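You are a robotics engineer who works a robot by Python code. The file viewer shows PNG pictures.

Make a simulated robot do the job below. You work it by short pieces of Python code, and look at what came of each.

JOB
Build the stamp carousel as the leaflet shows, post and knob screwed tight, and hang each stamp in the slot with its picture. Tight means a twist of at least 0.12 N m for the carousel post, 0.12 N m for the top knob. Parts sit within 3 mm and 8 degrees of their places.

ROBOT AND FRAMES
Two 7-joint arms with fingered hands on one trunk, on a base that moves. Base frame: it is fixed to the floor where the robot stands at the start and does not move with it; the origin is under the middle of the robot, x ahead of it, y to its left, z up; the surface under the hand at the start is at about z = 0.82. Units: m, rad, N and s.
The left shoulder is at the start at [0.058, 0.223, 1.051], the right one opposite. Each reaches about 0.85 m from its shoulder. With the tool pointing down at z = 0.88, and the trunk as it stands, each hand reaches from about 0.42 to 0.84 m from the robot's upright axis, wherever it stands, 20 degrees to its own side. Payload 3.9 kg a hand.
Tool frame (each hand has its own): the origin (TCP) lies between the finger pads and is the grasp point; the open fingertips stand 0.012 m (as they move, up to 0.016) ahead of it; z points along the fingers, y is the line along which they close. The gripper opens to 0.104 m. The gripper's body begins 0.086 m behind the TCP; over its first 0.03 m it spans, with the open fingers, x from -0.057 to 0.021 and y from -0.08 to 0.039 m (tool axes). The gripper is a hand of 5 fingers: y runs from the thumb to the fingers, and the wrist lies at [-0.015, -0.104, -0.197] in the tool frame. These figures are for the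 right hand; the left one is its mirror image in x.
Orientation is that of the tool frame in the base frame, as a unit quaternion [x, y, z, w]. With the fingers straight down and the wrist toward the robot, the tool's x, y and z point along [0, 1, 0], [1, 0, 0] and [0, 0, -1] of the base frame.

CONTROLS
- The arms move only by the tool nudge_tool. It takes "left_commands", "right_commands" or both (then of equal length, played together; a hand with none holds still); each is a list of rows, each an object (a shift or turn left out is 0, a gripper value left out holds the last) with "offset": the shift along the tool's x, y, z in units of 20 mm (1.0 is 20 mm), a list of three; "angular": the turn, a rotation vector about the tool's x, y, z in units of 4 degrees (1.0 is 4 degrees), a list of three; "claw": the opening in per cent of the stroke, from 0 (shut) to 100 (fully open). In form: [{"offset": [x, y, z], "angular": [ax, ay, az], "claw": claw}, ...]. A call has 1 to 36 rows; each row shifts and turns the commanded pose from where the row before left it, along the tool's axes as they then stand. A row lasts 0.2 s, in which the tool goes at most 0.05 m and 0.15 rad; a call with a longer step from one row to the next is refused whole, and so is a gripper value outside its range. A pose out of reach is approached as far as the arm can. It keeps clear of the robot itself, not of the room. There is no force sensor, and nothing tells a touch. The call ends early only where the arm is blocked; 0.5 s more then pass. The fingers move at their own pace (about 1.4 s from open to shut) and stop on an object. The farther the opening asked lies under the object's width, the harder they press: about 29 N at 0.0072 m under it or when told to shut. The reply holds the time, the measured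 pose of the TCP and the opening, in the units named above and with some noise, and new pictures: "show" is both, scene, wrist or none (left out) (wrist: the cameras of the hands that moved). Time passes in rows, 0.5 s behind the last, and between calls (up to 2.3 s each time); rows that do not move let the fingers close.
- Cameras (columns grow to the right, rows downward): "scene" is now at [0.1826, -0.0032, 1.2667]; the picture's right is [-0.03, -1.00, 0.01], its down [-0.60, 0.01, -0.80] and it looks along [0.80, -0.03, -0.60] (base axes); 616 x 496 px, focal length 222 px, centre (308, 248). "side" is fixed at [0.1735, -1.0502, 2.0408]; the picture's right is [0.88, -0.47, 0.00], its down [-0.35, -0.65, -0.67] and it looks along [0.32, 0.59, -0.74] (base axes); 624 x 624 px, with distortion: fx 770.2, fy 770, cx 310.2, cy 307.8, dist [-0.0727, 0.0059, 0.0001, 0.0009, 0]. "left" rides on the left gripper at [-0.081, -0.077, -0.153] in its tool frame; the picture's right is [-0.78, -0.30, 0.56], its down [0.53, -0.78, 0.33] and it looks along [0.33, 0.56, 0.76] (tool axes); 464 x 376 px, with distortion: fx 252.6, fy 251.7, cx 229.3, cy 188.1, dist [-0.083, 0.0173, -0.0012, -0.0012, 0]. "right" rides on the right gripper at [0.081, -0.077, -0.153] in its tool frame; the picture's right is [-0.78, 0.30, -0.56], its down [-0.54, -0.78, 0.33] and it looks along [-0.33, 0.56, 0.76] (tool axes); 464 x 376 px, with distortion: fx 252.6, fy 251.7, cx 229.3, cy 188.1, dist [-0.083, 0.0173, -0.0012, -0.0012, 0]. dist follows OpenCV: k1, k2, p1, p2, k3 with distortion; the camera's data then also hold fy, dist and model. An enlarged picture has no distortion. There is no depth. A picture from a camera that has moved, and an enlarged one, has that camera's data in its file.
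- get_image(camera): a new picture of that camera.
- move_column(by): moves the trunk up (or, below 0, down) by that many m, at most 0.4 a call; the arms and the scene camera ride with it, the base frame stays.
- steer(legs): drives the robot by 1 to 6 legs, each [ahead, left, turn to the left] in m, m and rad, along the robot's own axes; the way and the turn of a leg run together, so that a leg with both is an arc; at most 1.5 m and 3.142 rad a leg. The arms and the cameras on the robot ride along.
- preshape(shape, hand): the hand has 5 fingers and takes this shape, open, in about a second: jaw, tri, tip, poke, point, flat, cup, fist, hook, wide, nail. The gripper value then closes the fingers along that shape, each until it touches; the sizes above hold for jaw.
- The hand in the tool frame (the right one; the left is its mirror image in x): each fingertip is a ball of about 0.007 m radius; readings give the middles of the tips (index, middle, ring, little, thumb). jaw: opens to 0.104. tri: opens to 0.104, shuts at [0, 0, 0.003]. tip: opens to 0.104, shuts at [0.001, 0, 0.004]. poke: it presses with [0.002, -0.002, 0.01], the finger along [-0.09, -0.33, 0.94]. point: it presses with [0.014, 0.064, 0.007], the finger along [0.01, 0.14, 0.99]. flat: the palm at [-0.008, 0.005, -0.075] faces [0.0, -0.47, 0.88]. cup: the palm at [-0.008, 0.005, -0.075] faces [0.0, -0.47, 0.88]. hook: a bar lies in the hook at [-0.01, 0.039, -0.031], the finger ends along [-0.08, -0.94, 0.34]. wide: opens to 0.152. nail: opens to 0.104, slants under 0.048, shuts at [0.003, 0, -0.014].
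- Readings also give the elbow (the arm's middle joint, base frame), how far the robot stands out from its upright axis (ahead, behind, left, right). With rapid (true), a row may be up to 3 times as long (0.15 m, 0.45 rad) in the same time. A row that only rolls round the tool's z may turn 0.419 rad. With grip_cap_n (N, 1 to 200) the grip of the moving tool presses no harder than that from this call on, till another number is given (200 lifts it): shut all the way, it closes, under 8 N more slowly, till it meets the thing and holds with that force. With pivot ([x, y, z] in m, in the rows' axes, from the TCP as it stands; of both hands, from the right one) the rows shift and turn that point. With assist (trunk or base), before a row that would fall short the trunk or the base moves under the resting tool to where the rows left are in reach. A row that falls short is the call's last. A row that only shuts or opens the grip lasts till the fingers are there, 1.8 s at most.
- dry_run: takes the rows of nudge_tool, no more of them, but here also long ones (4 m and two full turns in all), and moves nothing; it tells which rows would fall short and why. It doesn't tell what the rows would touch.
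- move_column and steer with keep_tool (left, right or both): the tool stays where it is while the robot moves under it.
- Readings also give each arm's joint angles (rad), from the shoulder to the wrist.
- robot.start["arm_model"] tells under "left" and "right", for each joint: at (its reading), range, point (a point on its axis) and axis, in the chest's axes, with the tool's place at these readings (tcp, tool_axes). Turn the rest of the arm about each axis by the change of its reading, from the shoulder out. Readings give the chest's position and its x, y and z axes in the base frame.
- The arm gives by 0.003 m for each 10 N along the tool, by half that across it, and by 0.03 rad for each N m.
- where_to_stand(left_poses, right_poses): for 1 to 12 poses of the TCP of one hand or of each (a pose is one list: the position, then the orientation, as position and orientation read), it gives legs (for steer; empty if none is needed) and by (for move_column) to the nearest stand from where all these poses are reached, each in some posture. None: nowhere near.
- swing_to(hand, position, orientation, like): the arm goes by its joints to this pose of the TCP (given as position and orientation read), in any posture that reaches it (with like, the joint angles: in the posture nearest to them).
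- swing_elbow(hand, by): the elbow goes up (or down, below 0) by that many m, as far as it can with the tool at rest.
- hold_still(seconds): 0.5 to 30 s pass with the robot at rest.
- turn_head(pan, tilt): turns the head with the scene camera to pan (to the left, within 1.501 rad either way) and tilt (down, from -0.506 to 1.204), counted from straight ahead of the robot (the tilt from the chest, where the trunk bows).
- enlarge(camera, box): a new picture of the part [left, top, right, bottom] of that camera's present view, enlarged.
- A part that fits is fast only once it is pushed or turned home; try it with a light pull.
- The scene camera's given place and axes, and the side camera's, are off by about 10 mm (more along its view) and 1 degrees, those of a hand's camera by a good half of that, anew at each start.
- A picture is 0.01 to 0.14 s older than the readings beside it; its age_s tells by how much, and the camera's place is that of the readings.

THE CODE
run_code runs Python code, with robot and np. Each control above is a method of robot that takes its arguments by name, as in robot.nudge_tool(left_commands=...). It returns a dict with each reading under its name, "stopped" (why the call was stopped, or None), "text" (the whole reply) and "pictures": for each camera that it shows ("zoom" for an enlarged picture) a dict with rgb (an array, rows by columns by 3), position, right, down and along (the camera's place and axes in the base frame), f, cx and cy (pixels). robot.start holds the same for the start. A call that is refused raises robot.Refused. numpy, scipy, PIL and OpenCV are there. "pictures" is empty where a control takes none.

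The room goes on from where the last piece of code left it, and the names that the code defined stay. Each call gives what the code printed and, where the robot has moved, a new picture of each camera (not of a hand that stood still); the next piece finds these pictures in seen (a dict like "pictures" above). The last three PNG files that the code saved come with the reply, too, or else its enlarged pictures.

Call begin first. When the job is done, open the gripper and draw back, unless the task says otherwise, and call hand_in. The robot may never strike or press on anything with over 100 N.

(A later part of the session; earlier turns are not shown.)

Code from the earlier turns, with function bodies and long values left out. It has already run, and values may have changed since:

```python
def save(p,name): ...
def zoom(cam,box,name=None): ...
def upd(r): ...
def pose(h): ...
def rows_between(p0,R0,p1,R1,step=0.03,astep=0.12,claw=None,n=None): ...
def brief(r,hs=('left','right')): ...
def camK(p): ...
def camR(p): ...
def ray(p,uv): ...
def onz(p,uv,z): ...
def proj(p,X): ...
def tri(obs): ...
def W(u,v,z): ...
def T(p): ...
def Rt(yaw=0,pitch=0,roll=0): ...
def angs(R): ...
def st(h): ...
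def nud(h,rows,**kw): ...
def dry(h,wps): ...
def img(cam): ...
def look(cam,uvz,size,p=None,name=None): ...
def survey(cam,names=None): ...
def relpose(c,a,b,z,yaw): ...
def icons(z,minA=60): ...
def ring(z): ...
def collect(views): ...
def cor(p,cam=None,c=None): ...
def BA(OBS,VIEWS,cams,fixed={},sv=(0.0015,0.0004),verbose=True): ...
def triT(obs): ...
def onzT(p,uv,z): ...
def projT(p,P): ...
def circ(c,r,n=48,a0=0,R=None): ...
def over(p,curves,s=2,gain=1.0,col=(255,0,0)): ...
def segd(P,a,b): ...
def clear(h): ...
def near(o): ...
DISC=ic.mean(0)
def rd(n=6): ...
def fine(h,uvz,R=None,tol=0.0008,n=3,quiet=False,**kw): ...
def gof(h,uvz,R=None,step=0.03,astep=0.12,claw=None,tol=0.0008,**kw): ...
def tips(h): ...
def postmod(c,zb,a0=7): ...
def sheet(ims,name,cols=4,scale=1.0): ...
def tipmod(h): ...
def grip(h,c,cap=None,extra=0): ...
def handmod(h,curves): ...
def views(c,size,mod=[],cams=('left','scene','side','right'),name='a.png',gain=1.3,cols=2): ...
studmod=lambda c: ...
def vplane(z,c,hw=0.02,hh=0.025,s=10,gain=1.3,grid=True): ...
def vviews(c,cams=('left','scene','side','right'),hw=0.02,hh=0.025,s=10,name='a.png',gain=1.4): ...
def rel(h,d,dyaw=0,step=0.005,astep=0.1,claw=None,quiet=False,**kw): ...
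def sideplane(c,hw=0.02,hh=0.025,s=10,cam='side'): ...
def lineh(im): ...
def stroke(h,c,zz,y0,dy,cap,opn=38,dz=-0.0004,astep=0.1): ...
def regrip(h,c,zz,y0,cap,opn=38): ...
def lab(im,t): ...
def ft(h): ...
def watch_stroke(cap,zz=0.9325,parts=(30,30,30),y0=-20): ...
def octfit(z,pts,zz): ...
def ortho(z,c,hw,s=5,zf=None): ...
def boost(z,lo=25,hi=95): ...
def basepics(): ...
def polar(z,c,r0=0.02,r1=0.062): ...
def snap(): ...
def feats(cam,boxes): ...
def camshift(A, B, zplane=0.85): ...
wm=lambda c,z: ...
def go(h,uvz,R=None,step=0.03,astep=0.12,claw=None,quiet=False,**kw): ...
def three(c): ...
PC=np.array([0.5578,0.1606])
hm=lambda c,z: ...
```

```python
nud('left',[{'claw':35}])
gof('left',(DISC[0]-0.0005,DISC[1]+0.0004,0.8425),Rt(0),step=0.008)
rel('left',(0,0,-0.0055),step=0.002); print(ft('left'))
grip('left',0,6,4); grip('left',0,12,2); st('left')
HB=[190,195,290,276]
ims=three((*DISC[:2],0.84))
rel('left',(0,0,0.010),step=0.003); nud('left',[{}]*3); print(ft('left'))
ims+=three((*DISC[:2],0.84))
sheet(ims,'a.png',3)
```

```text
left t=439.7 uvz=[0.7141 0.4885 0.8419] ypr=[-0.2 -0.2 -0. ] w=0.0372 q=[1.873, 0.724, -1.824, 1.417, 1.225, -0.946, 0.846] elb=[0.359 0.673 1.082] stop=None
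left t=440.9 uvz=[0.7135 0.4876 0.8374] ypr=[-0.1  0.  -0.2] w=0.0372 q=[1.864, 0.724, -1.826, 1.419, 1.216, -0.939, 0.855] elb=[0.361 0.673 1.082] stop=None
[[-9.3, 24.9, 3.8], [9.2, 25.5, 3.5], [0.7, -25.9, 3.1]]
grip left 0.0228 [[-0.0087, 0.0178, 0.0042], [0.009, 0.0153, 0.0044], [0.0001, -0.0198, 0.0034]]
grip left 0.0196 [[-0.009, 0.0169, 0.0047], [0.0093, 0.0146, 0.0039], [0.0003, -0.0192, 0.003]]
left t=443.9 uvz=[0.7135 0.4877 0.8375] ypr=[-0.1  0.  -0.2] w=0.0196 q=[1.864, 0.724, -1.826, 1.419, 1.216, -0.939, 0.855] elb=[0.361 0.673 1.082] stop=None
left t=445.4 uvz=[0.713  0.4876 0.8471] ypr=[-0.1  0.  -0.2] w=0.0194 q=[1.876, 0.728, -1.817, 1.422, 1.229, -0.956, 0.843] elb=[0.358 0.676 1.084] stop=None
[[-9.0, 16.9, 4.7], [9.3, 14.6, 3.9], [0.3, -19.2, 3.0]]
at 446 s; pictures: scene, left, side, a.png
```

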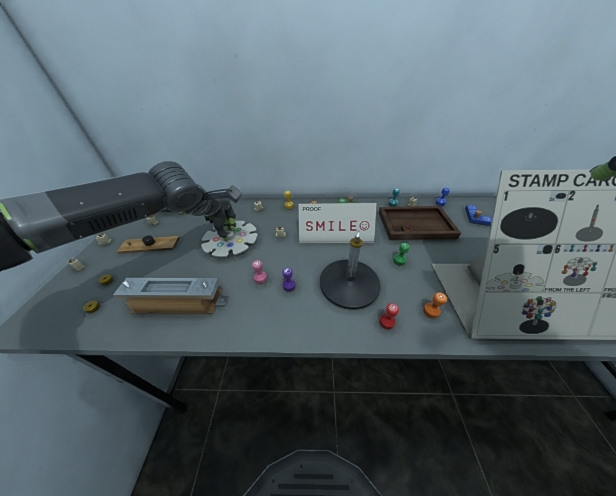

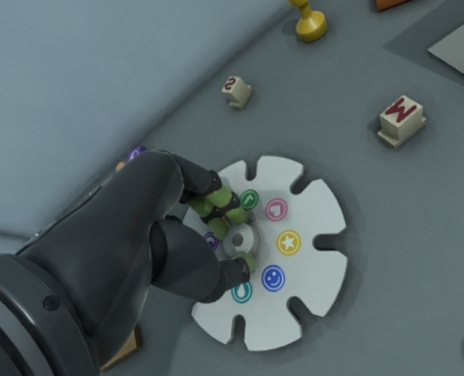

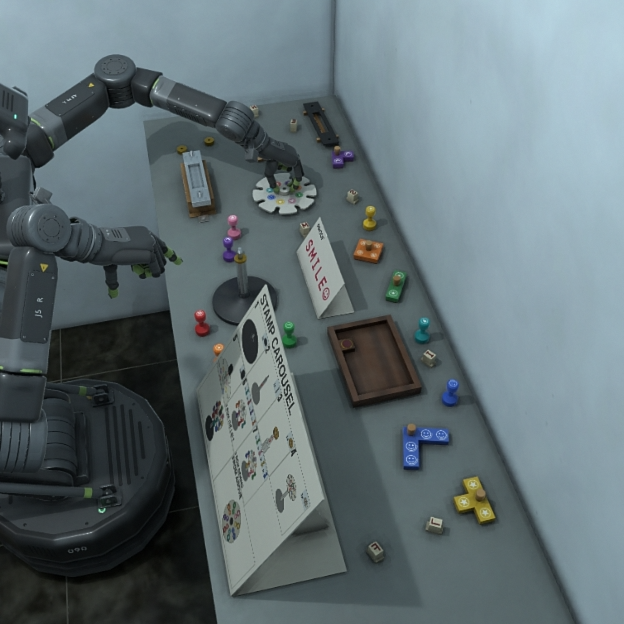

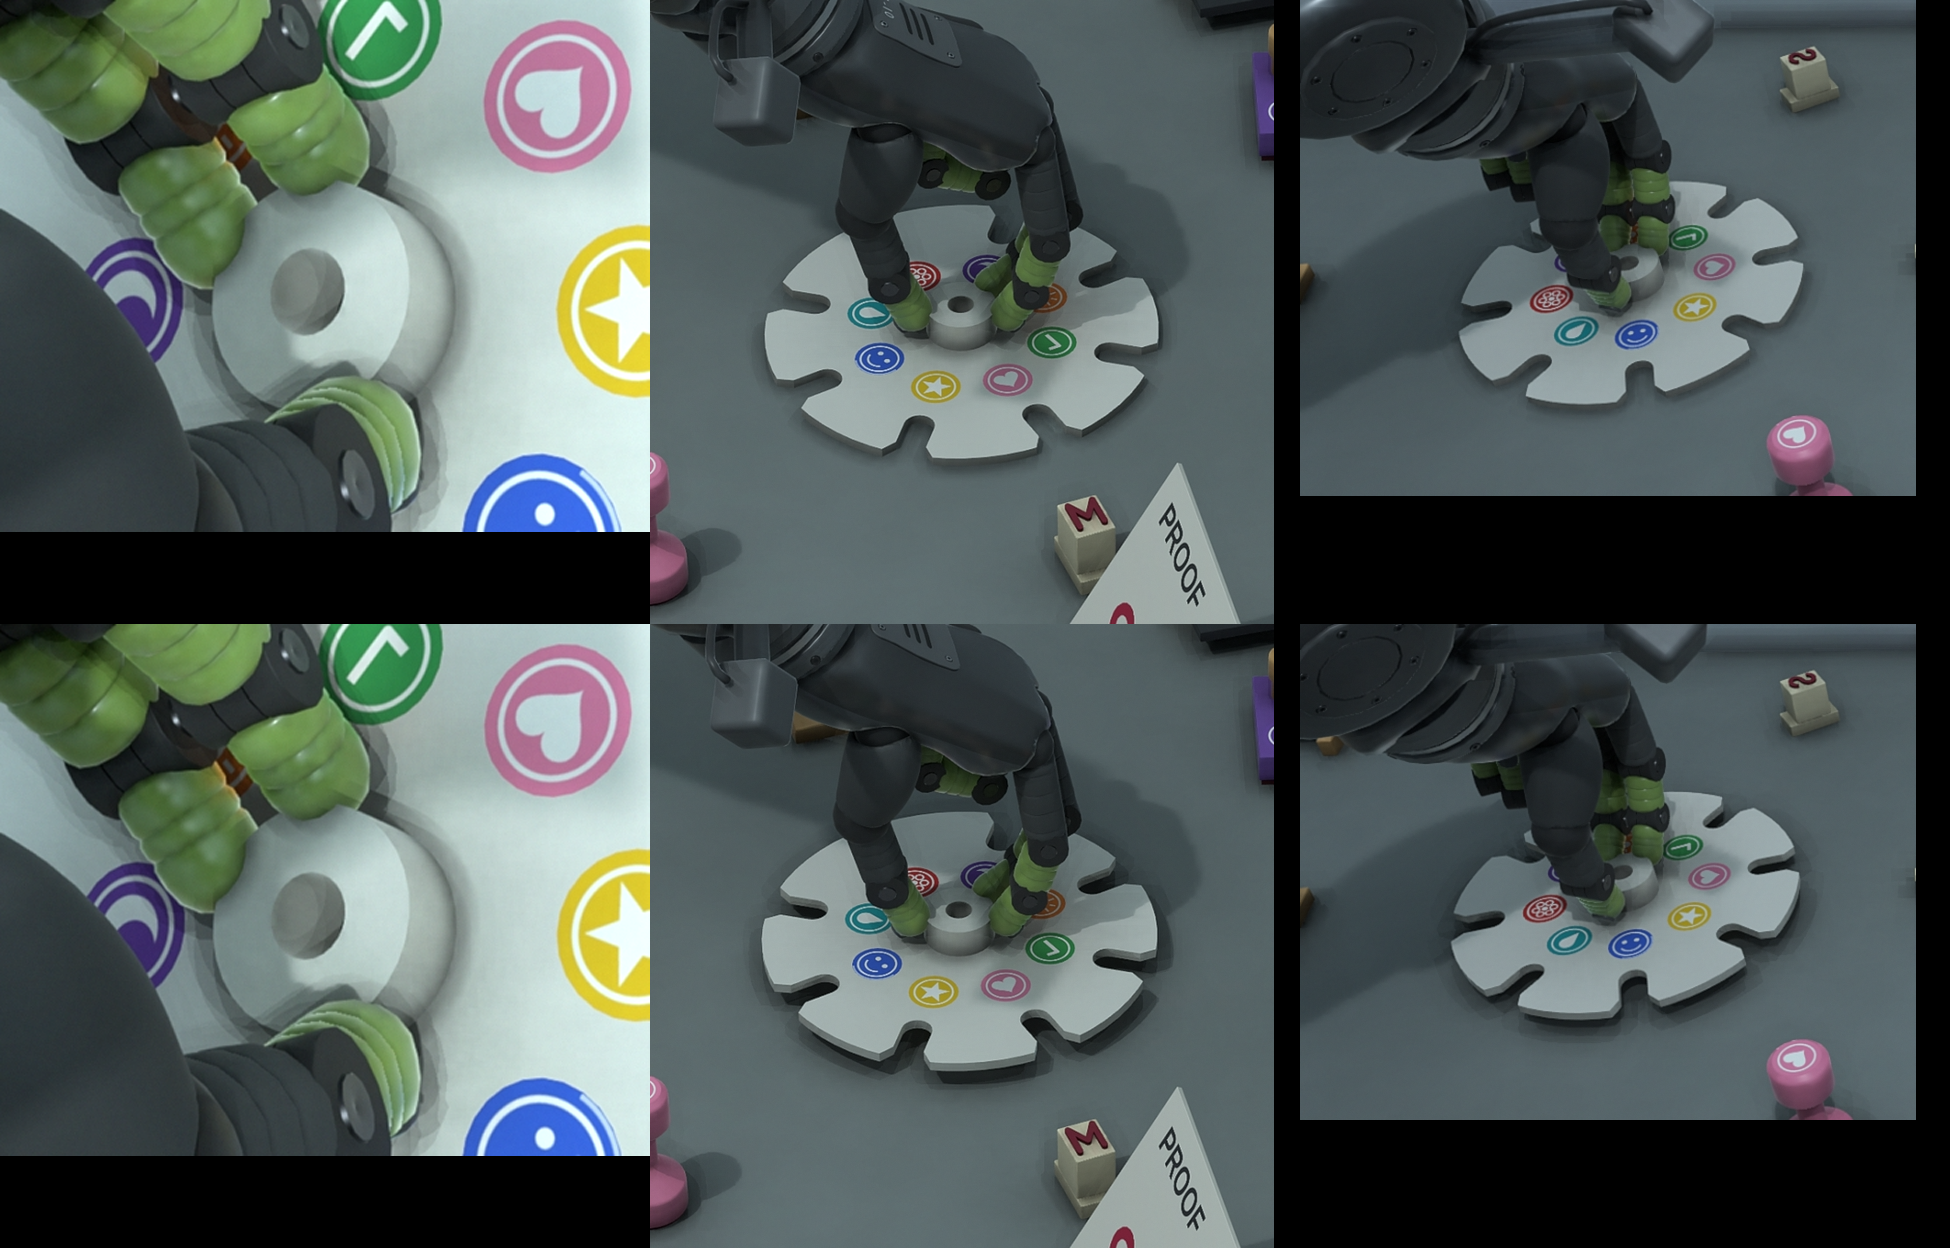

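```python
go('left',(0.70,0.48,0.95),Rt(0),step=0.015)
go('left',(0.62,0.36,1.02),Rt(-10),step=0.02)
gof('left',(PC[0]+0.0,PC[1]+0.0008,1.012),Rt(-20),step=0.02); print(ft('left'))
zs=vviews((*PC,1.005),name='a.png',hh=0.02,hw=0.025,s=10)
zs=vviews((*PC,0.87),name='b.png',hh=0.02,hw=0.025,s=10)
```

```text
left t=448.3 uvz=[0.7013 0.4806 0.9522] ypr=[ 0.5 -0.1  0.1] w=0.0197 q=[2.079, 0.724, -1.787, 1.443, 1.379, -1.129, 0.787] elb=[0.348 0.676 1.132] stop=None
left t=450.7 uvz=[0.6189 0.3602 1.0171] ypr=[-10.4   0.1   0.1] w=0.0197 q=[2.196, 0.625, -1.684, 1.686, 1.452, -1.274, 0.923] elb=[0.352 0.648 1.175] stop=None
left t=454.1 uvz=[0.5586 0.161  1.0116] ypr=[-19.9   0.2   0. ] w=0.0188 q=[2.227, 0.173, -1.639, 1.602, 1.463, -1.274, 1.147] elb=[0.395 0.507 1.197] stop=None
[[-8.4, 16.4, 4.0], [9.7, 13.7, 3.8], [0.3, -19.2, 3.0]]
at 454 s; pictures: scene, left, side, a.png, b.png
```

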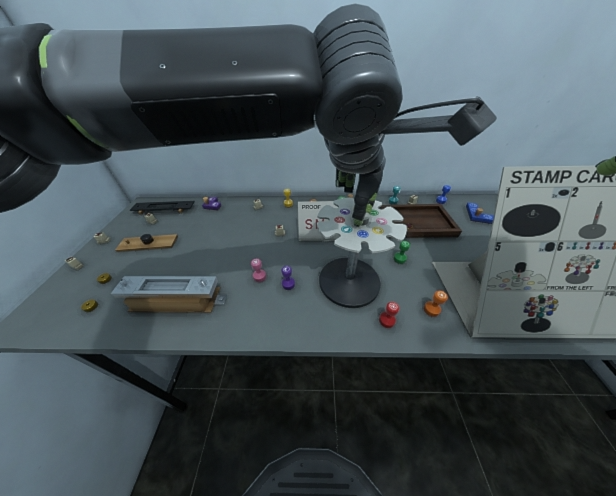

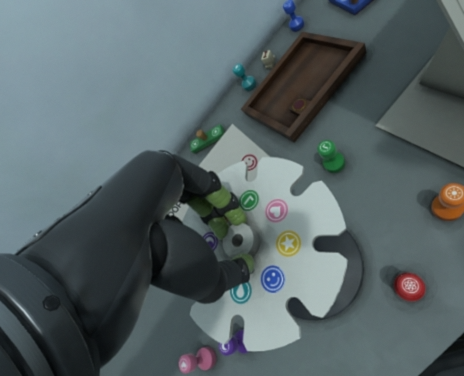

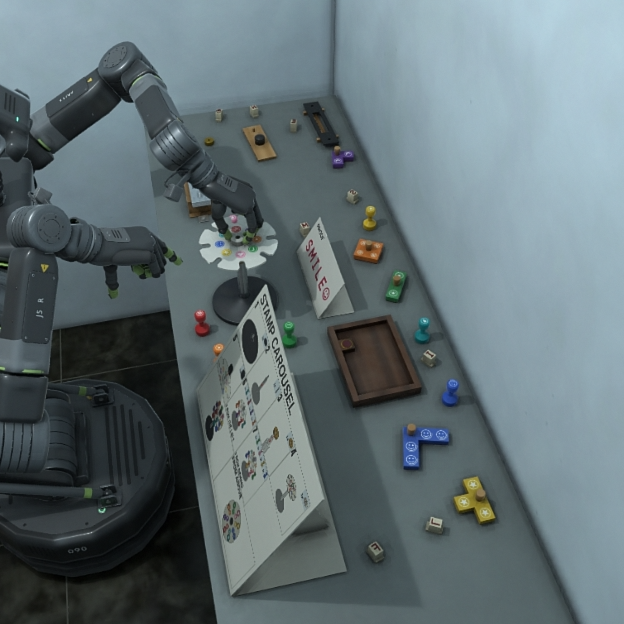

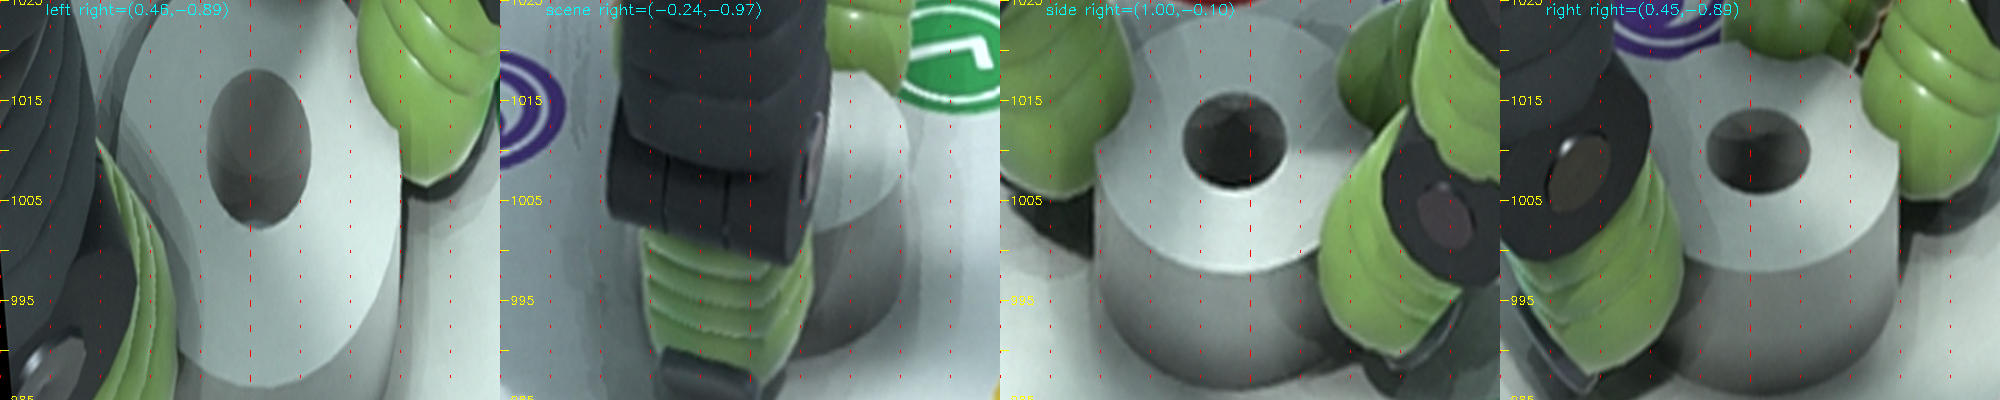

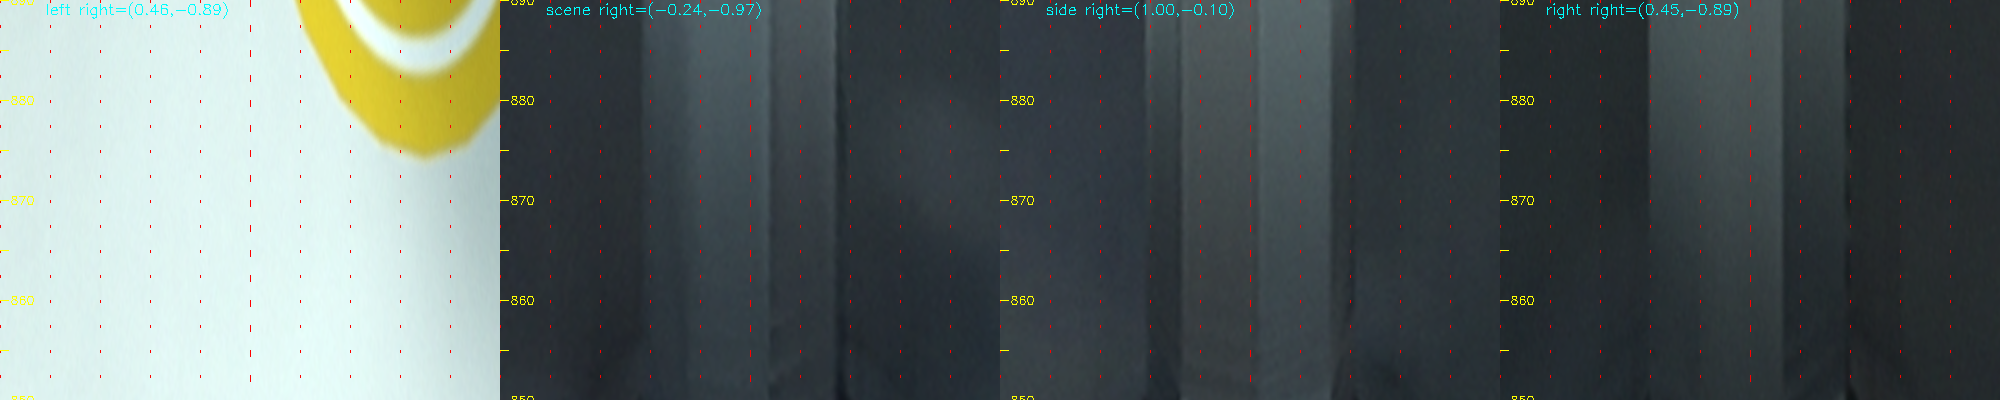

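```python
rel('left',(0.001,0.0016,-0.013),step=0.004)
zs=vviews((*PC,0.992),name='a.png',hh=0.02,hw=0.025,s=10)
```

```text
left t=455.5 uvz=[0.5581 0.1635 0.9975] ypr=[-19.9   0.2   0. ] w=0.0188 q=[2.206, 0.185, -1.655, 1.632, 1.435, -1.258, 1.171] elb=[0.399 0.512 1.192] stop=None
at 456 s; pictures: scene, left, side, a.png
```

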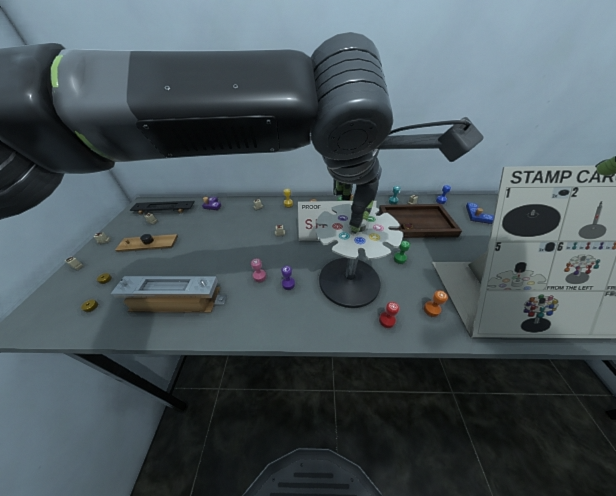

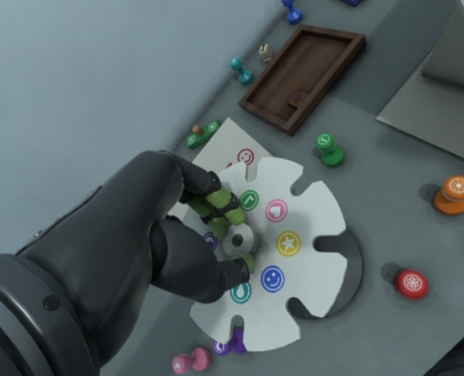

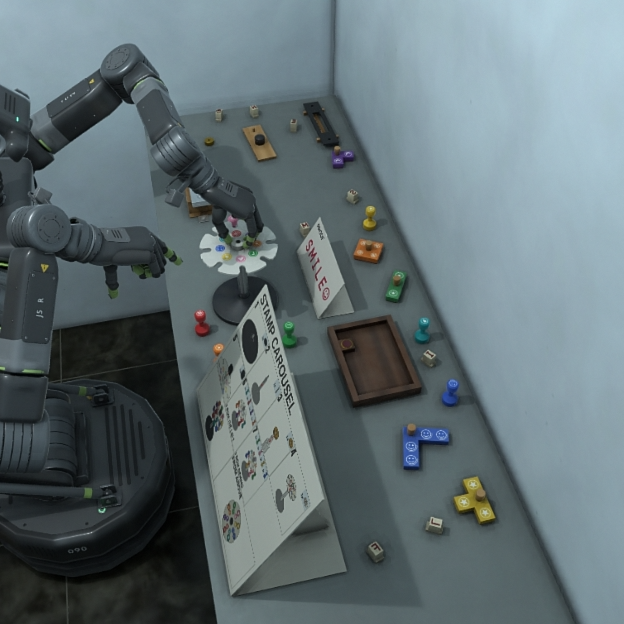

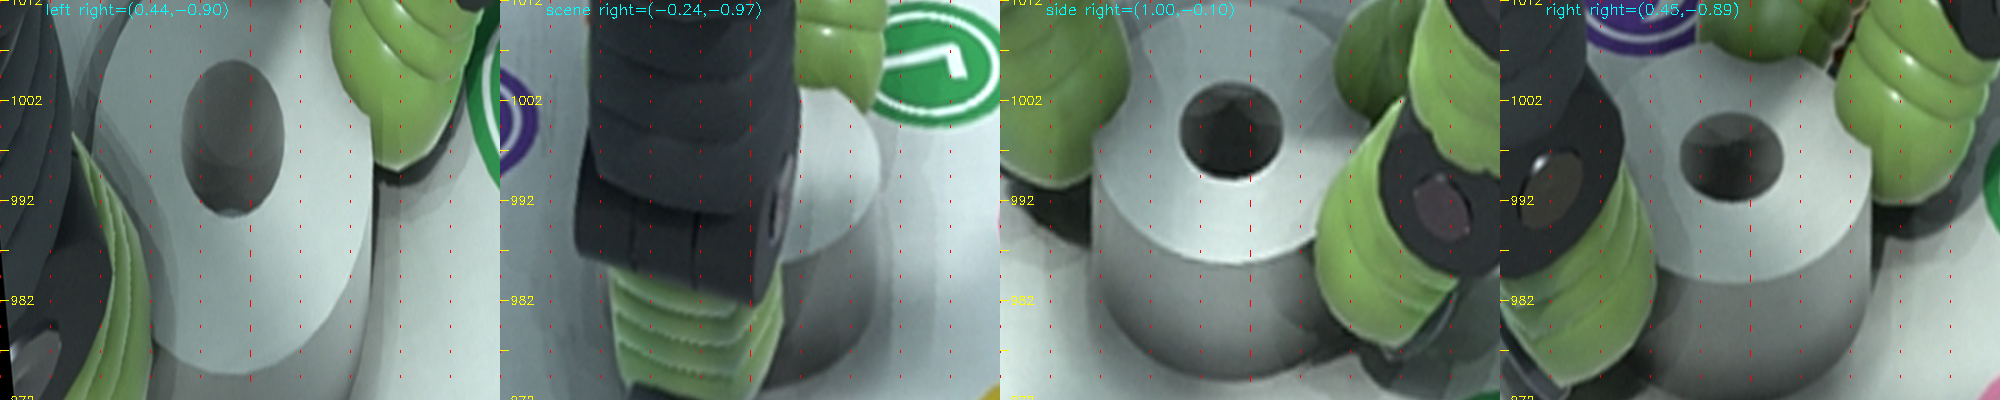

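```python
rel('left',(0.0016,-0.0009,0),step=0.004)
zs=vviews((*PC,0.992),name='a.png',hh=0.02,hw=0.025,s=10)
```

```text
left t=456.0 uvz=[0.5603 0.1627 0.9971] ypr=[-19.9   0.2   0. ] w=0.0188 q=[2.204, 0.182, -1.655, 1.625, 1.433, -1.258, 1.168] elb=[0.397 0.511 1.191] stop=None
at 456 s; pictures: scene, side, a.png
```

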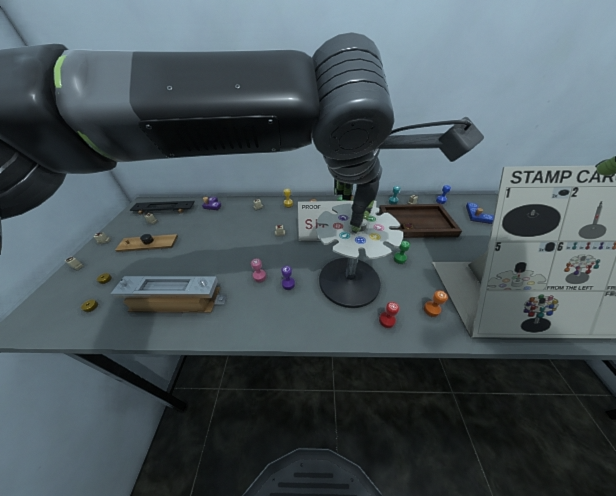

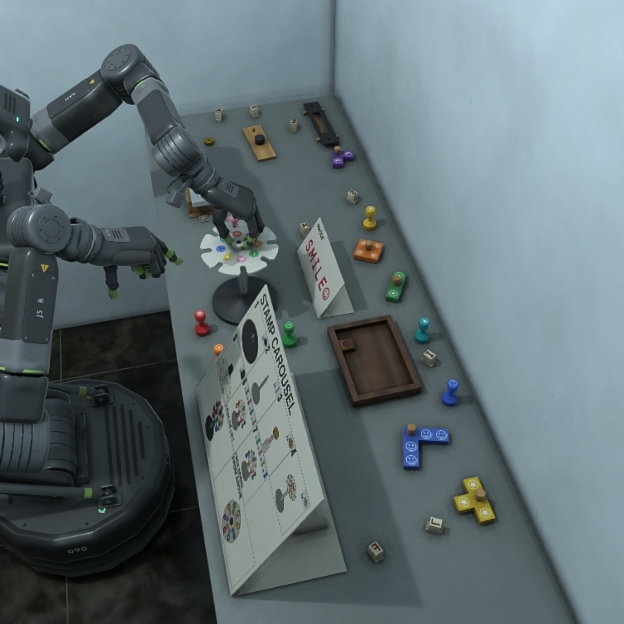

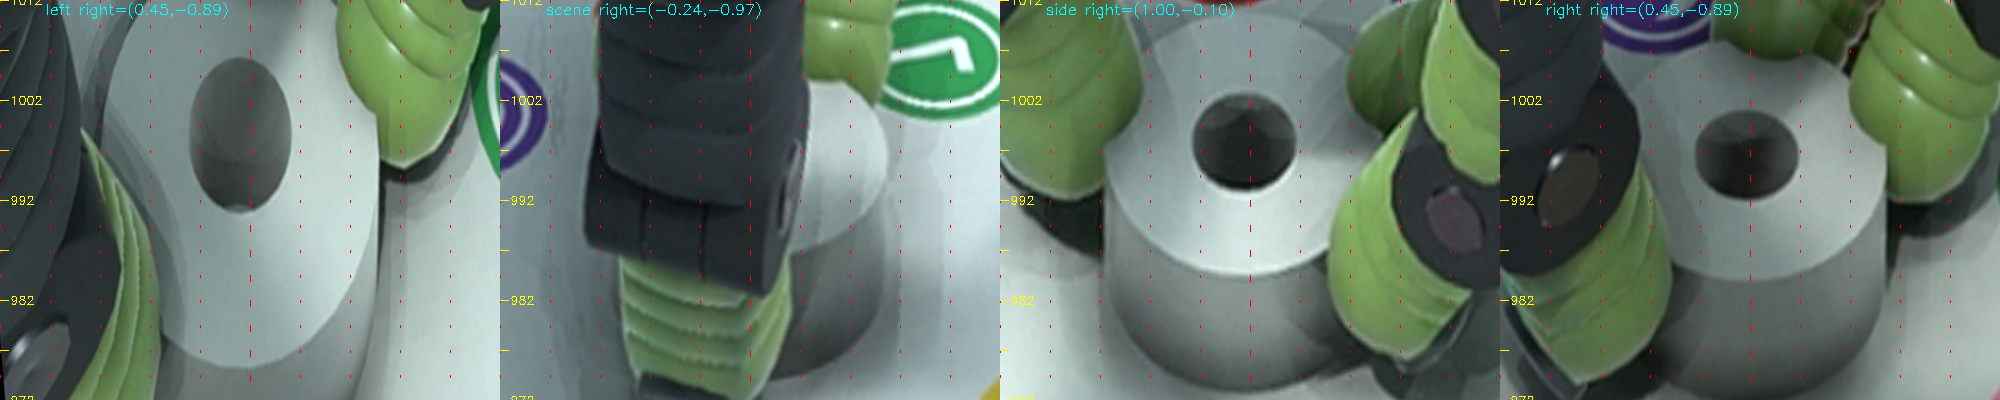

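```python
h0=zoom('left',HB)
rel('left',(0.0003,0,-0.008),step=0.002); print(ft('left'))
zs=vviews((*PC,0.984),name='a.png',hh=0.02,hw=0.025,s=10); h1=zoom('left',HB)
rel('left',(0.0,0,-0.005),step=0.001); print(ft('left'))
zs=vviews((*PC,0.979),name='b.png',hh=0.02,hw=0.025,s=10); h2=zoom('left',HB)
sheet([h0,h1,h2],'c.png',3,1.4)
```

```text
left t=457.3 uvz=[0.5608 0.1627 0.9886] ypr=[-19.9   0.2   0. ] w=0.0188 q=[2.189, 0.182, -1.663, 1.634, 1.415, -1.248, 1.178] elb=[0.402 0.511 1.187] stop=None
[[-8.4, 16.4, 4.0], [9.7, 13.7, 3.8], [0.3, -19.2, 3.0]]
left t=458.6 uvz=[0.5609 0.1625 0.9839] ypr=[-19.9   0.2   0. ] w=0.0188 q=[2.183, 0.182, -1.667, 1.641, 1.407, -1.246, 1.187] elb=[0.401 0.513 1.185] stop=None
[[-8.4, 16.4, 4.0], [9.7, 13.7, 3.8], [0.3, -19.2, 3.0]]
at 459 s; pictures: scene, left, side, a.png, b.png, c.png
```

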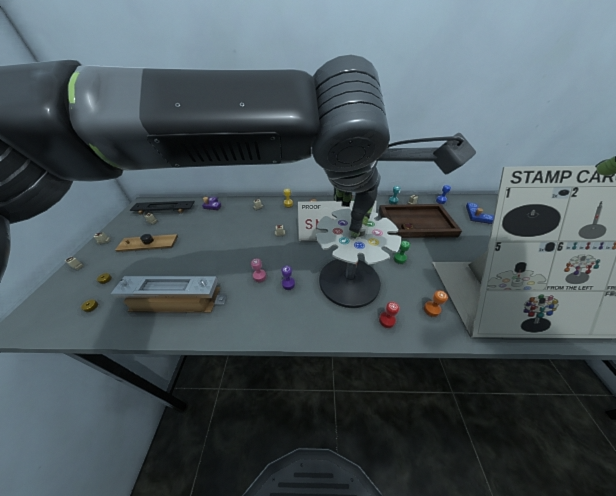

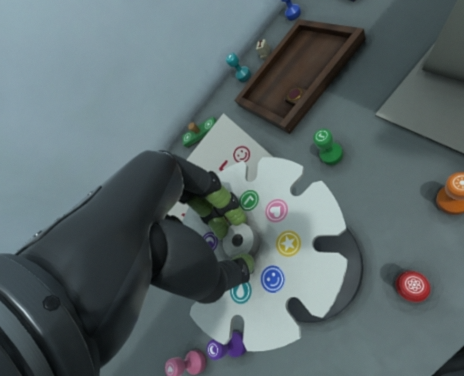

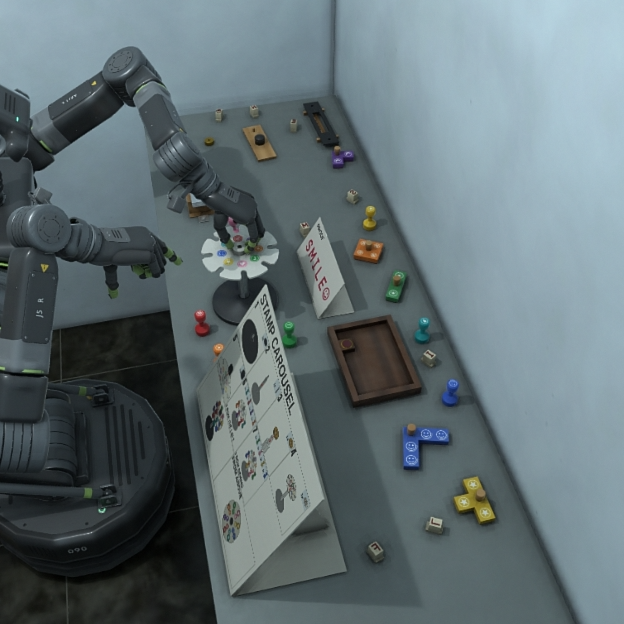

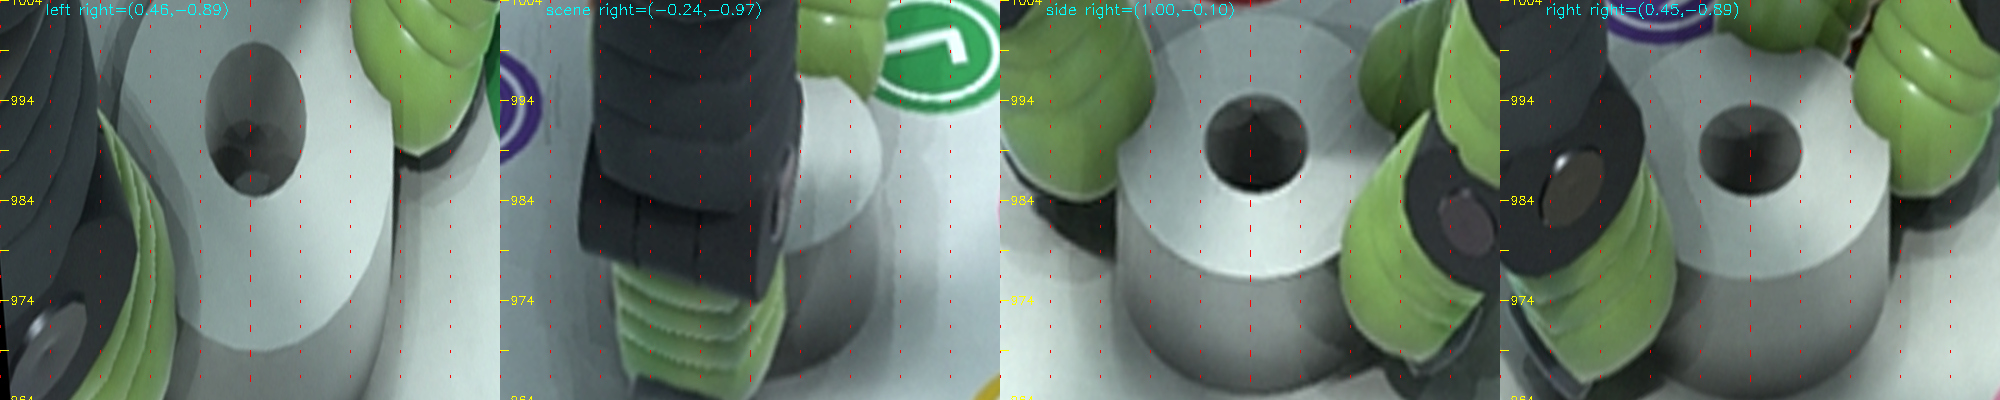

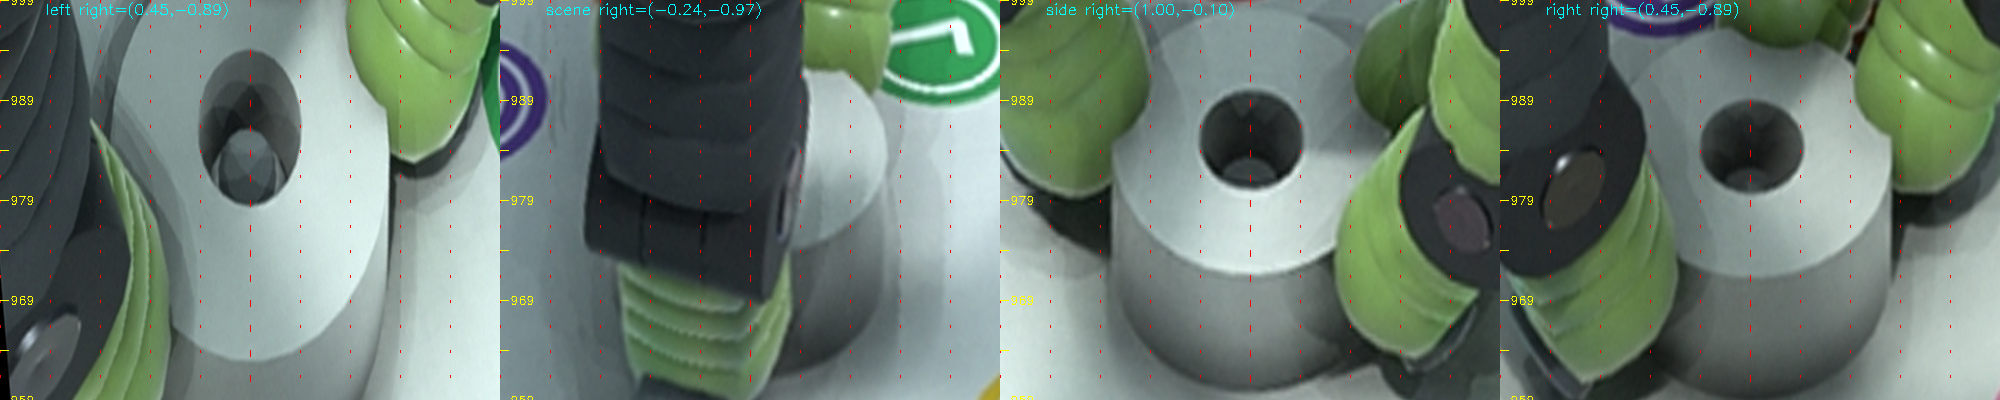

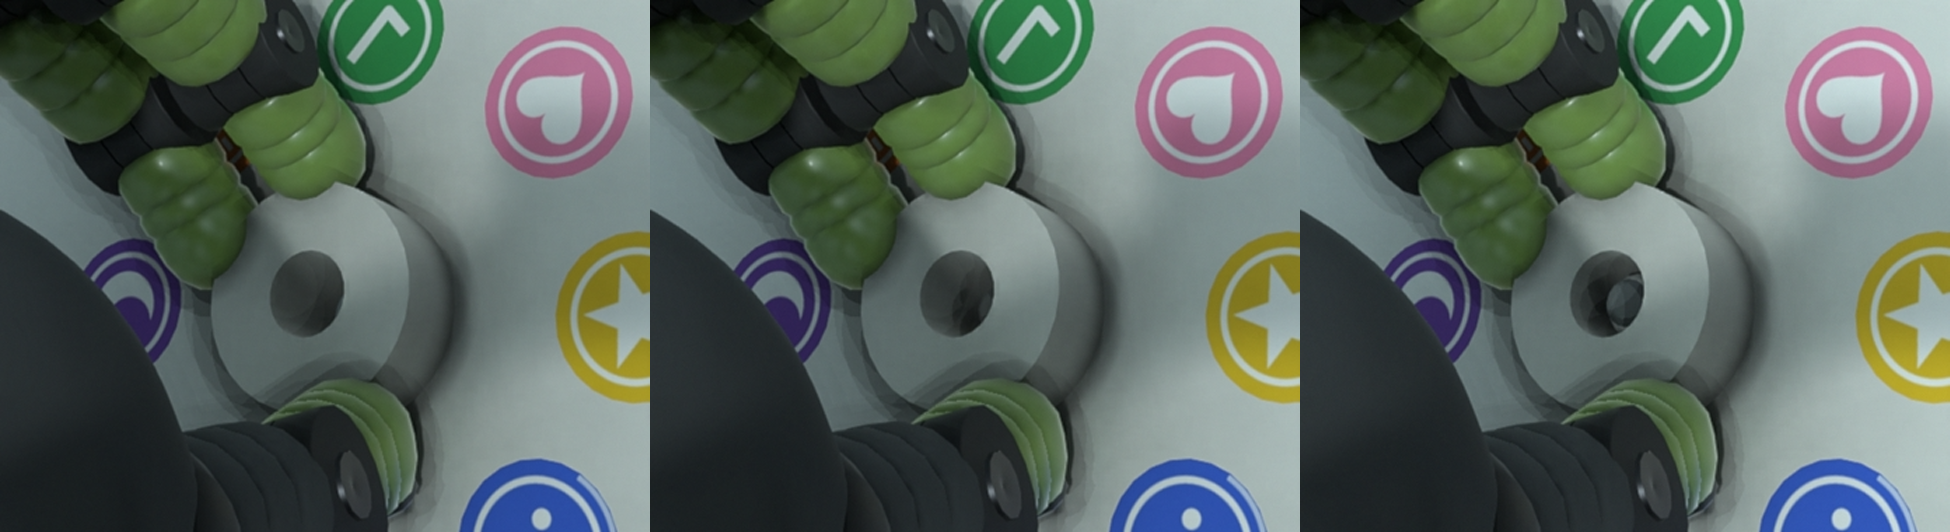

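```python
rel('left',(0.0,0,-0.007),step=0.001); print(ft('left'))
h1=zoom('left',HB)
rel('left',(0.0,0,-0.007),step=0.001); print(ft('left'))
zs=vviews((*PC,0.97),name='b.png',hh=0.02,hw=0.025,s=10); h2=zoom('left',HB)
sheet([h0,h1,h2],'c.png',3,1.4)
```

```text
left t=460.6 uvz=[0.5599 0.1616 0.9766] ypr=[-19.7  -0.3  -0.1] w=0.0198 q=[2.171, 0.183, -1.672, 1.648, 1.398, -1.241, 1.196] elb=[0.407 0.511 1.182] stop=None
[[-8.4, 16.4, 4.0], [9.7, 13.7, 3.8], [0.9, -18.8, 2.5]]
left t=462.7 uvz=[0.5603 0.162  0.9705] ypr=[-19.7  -0.4  -0. ] w=0.0198 q=[2.149, 0.18, -1.691, 1.653, 1.379, -1.223, 1.21] elb=[0.403 0.511 1.183] stop=None
[[-8.2, 16.6, 3.4], [9.1, 14.8, 3.9], [0.9, -18.8, 2.5]]
at 463 s; pictures: scene, left, side, b.png, c.png
```

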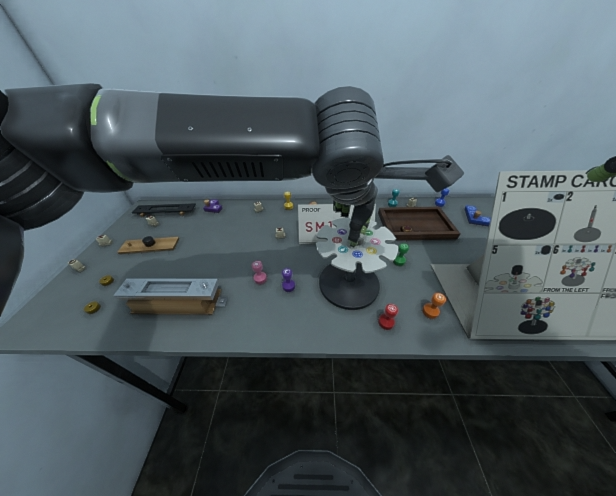

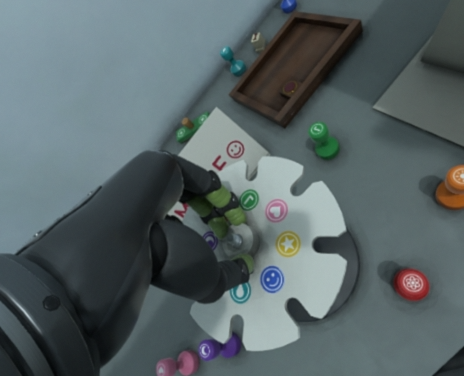

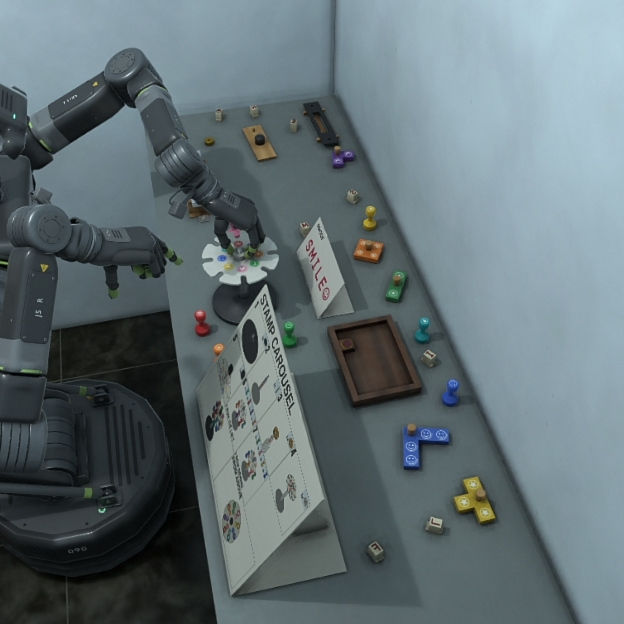

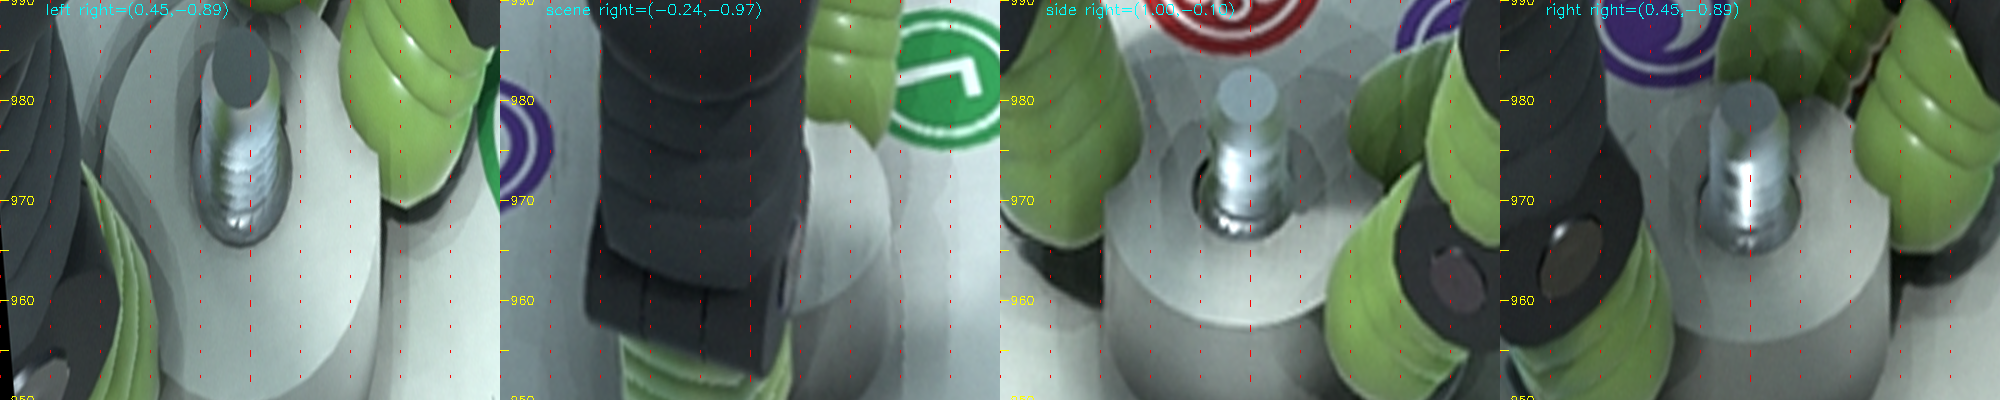

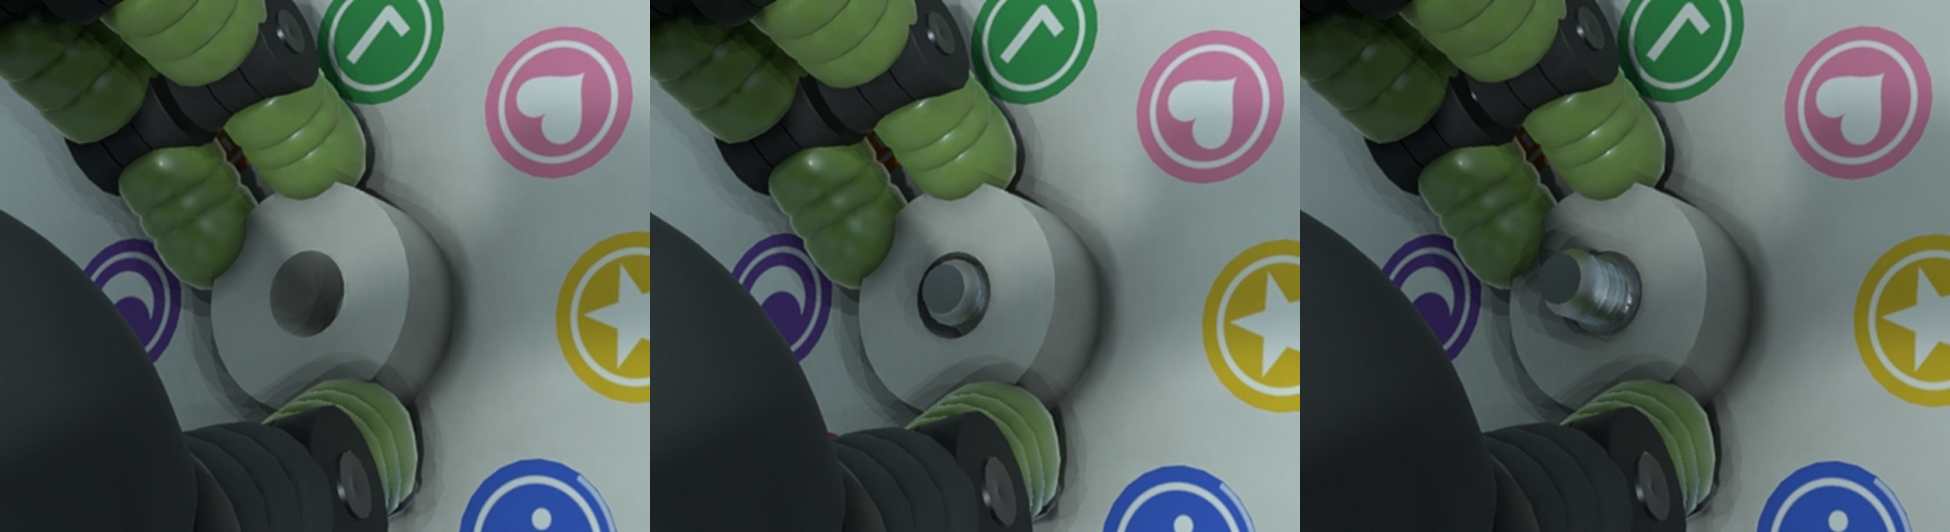

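```python
rel('left',(0,0,-0.002),step=0.001)
nud('left',[{'claw':45},{},{}])
rel('left',(0,0,0.06),step=0.012)
zs=vviews((*PC,0.97),name='b.png',hh=0.02,hw=0.025,s=10)
go('left',(0.64,0.50,1.03),Rt(10))
KNOB=np.array([0.6921,0.7112])
go('left',(*KNOB,0.93),Rt(20))
gof('left',(*KNOB,0.872),Rt(20),step=0.015); print(clear('left'))
km=lambda c,z:[circ([*c,z+0.017],0.0135),circ([*c,z],0.014)]
zs=views((*KNOB,0.85),0.07,km(KNOB,0.829)+tipmod('left'),cams=('left','side','scene'))
```

```text
left t=463.4 uvz=[0.5593 0.1625 0.9701] ypr=[-19.7  -0.3  -0.1] w=0.0200 q=[2.147, 0.18, -1.691, 1.653, 1.375, -1.222, 1.21] elb=[0.404 0.507 1.183] stop=None
left t=467.2 uvz=[0.5579 0.1635 1.0302] ypr=[-19.7  -0.3  -0.1] w=0.0468 q=[2.215, 0.178, -1.602, 1.576, 1.477, -1.307, 1.112] elb=[0.393 0.51  1.2  ] stop=None
left t=470.9 uvz=[0.6404 0.5001 1.0276] ypr=[ 9.7  0.3 -0.3] w=0.0469 q=[2.243, 0.826, -1.754, 1.634, 1.389, -1.363, 0.979] elb=[0.315 0.696 1.168] stop=None
left t=473.4 uvz=[0.6885 0.7105 0.9273] ypr=[20.4 -0.2  0. ] w=0.0469 q=[2.028, 1.004, -1.81, 1.25, 1.34, -1.1, 0.658] elb=[0.286 0.737 1.105] stop=None
left t=476.4 uvz=[0.6926 0.7119 0.8722] ypr=[19.7  0.2 -0.2] w=0.0469 q=[1.948, 1.014, -1.859, 1.267, 1.307, -0.976, 0.707] elb=[0.291 0.737 1.088] stop=None
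leaflet: forearm 0.736 hand 0.736 cam 0.657 | wall elbow 0.193
at 476 s; pictures: scene, left, side, b.png, a.png
```

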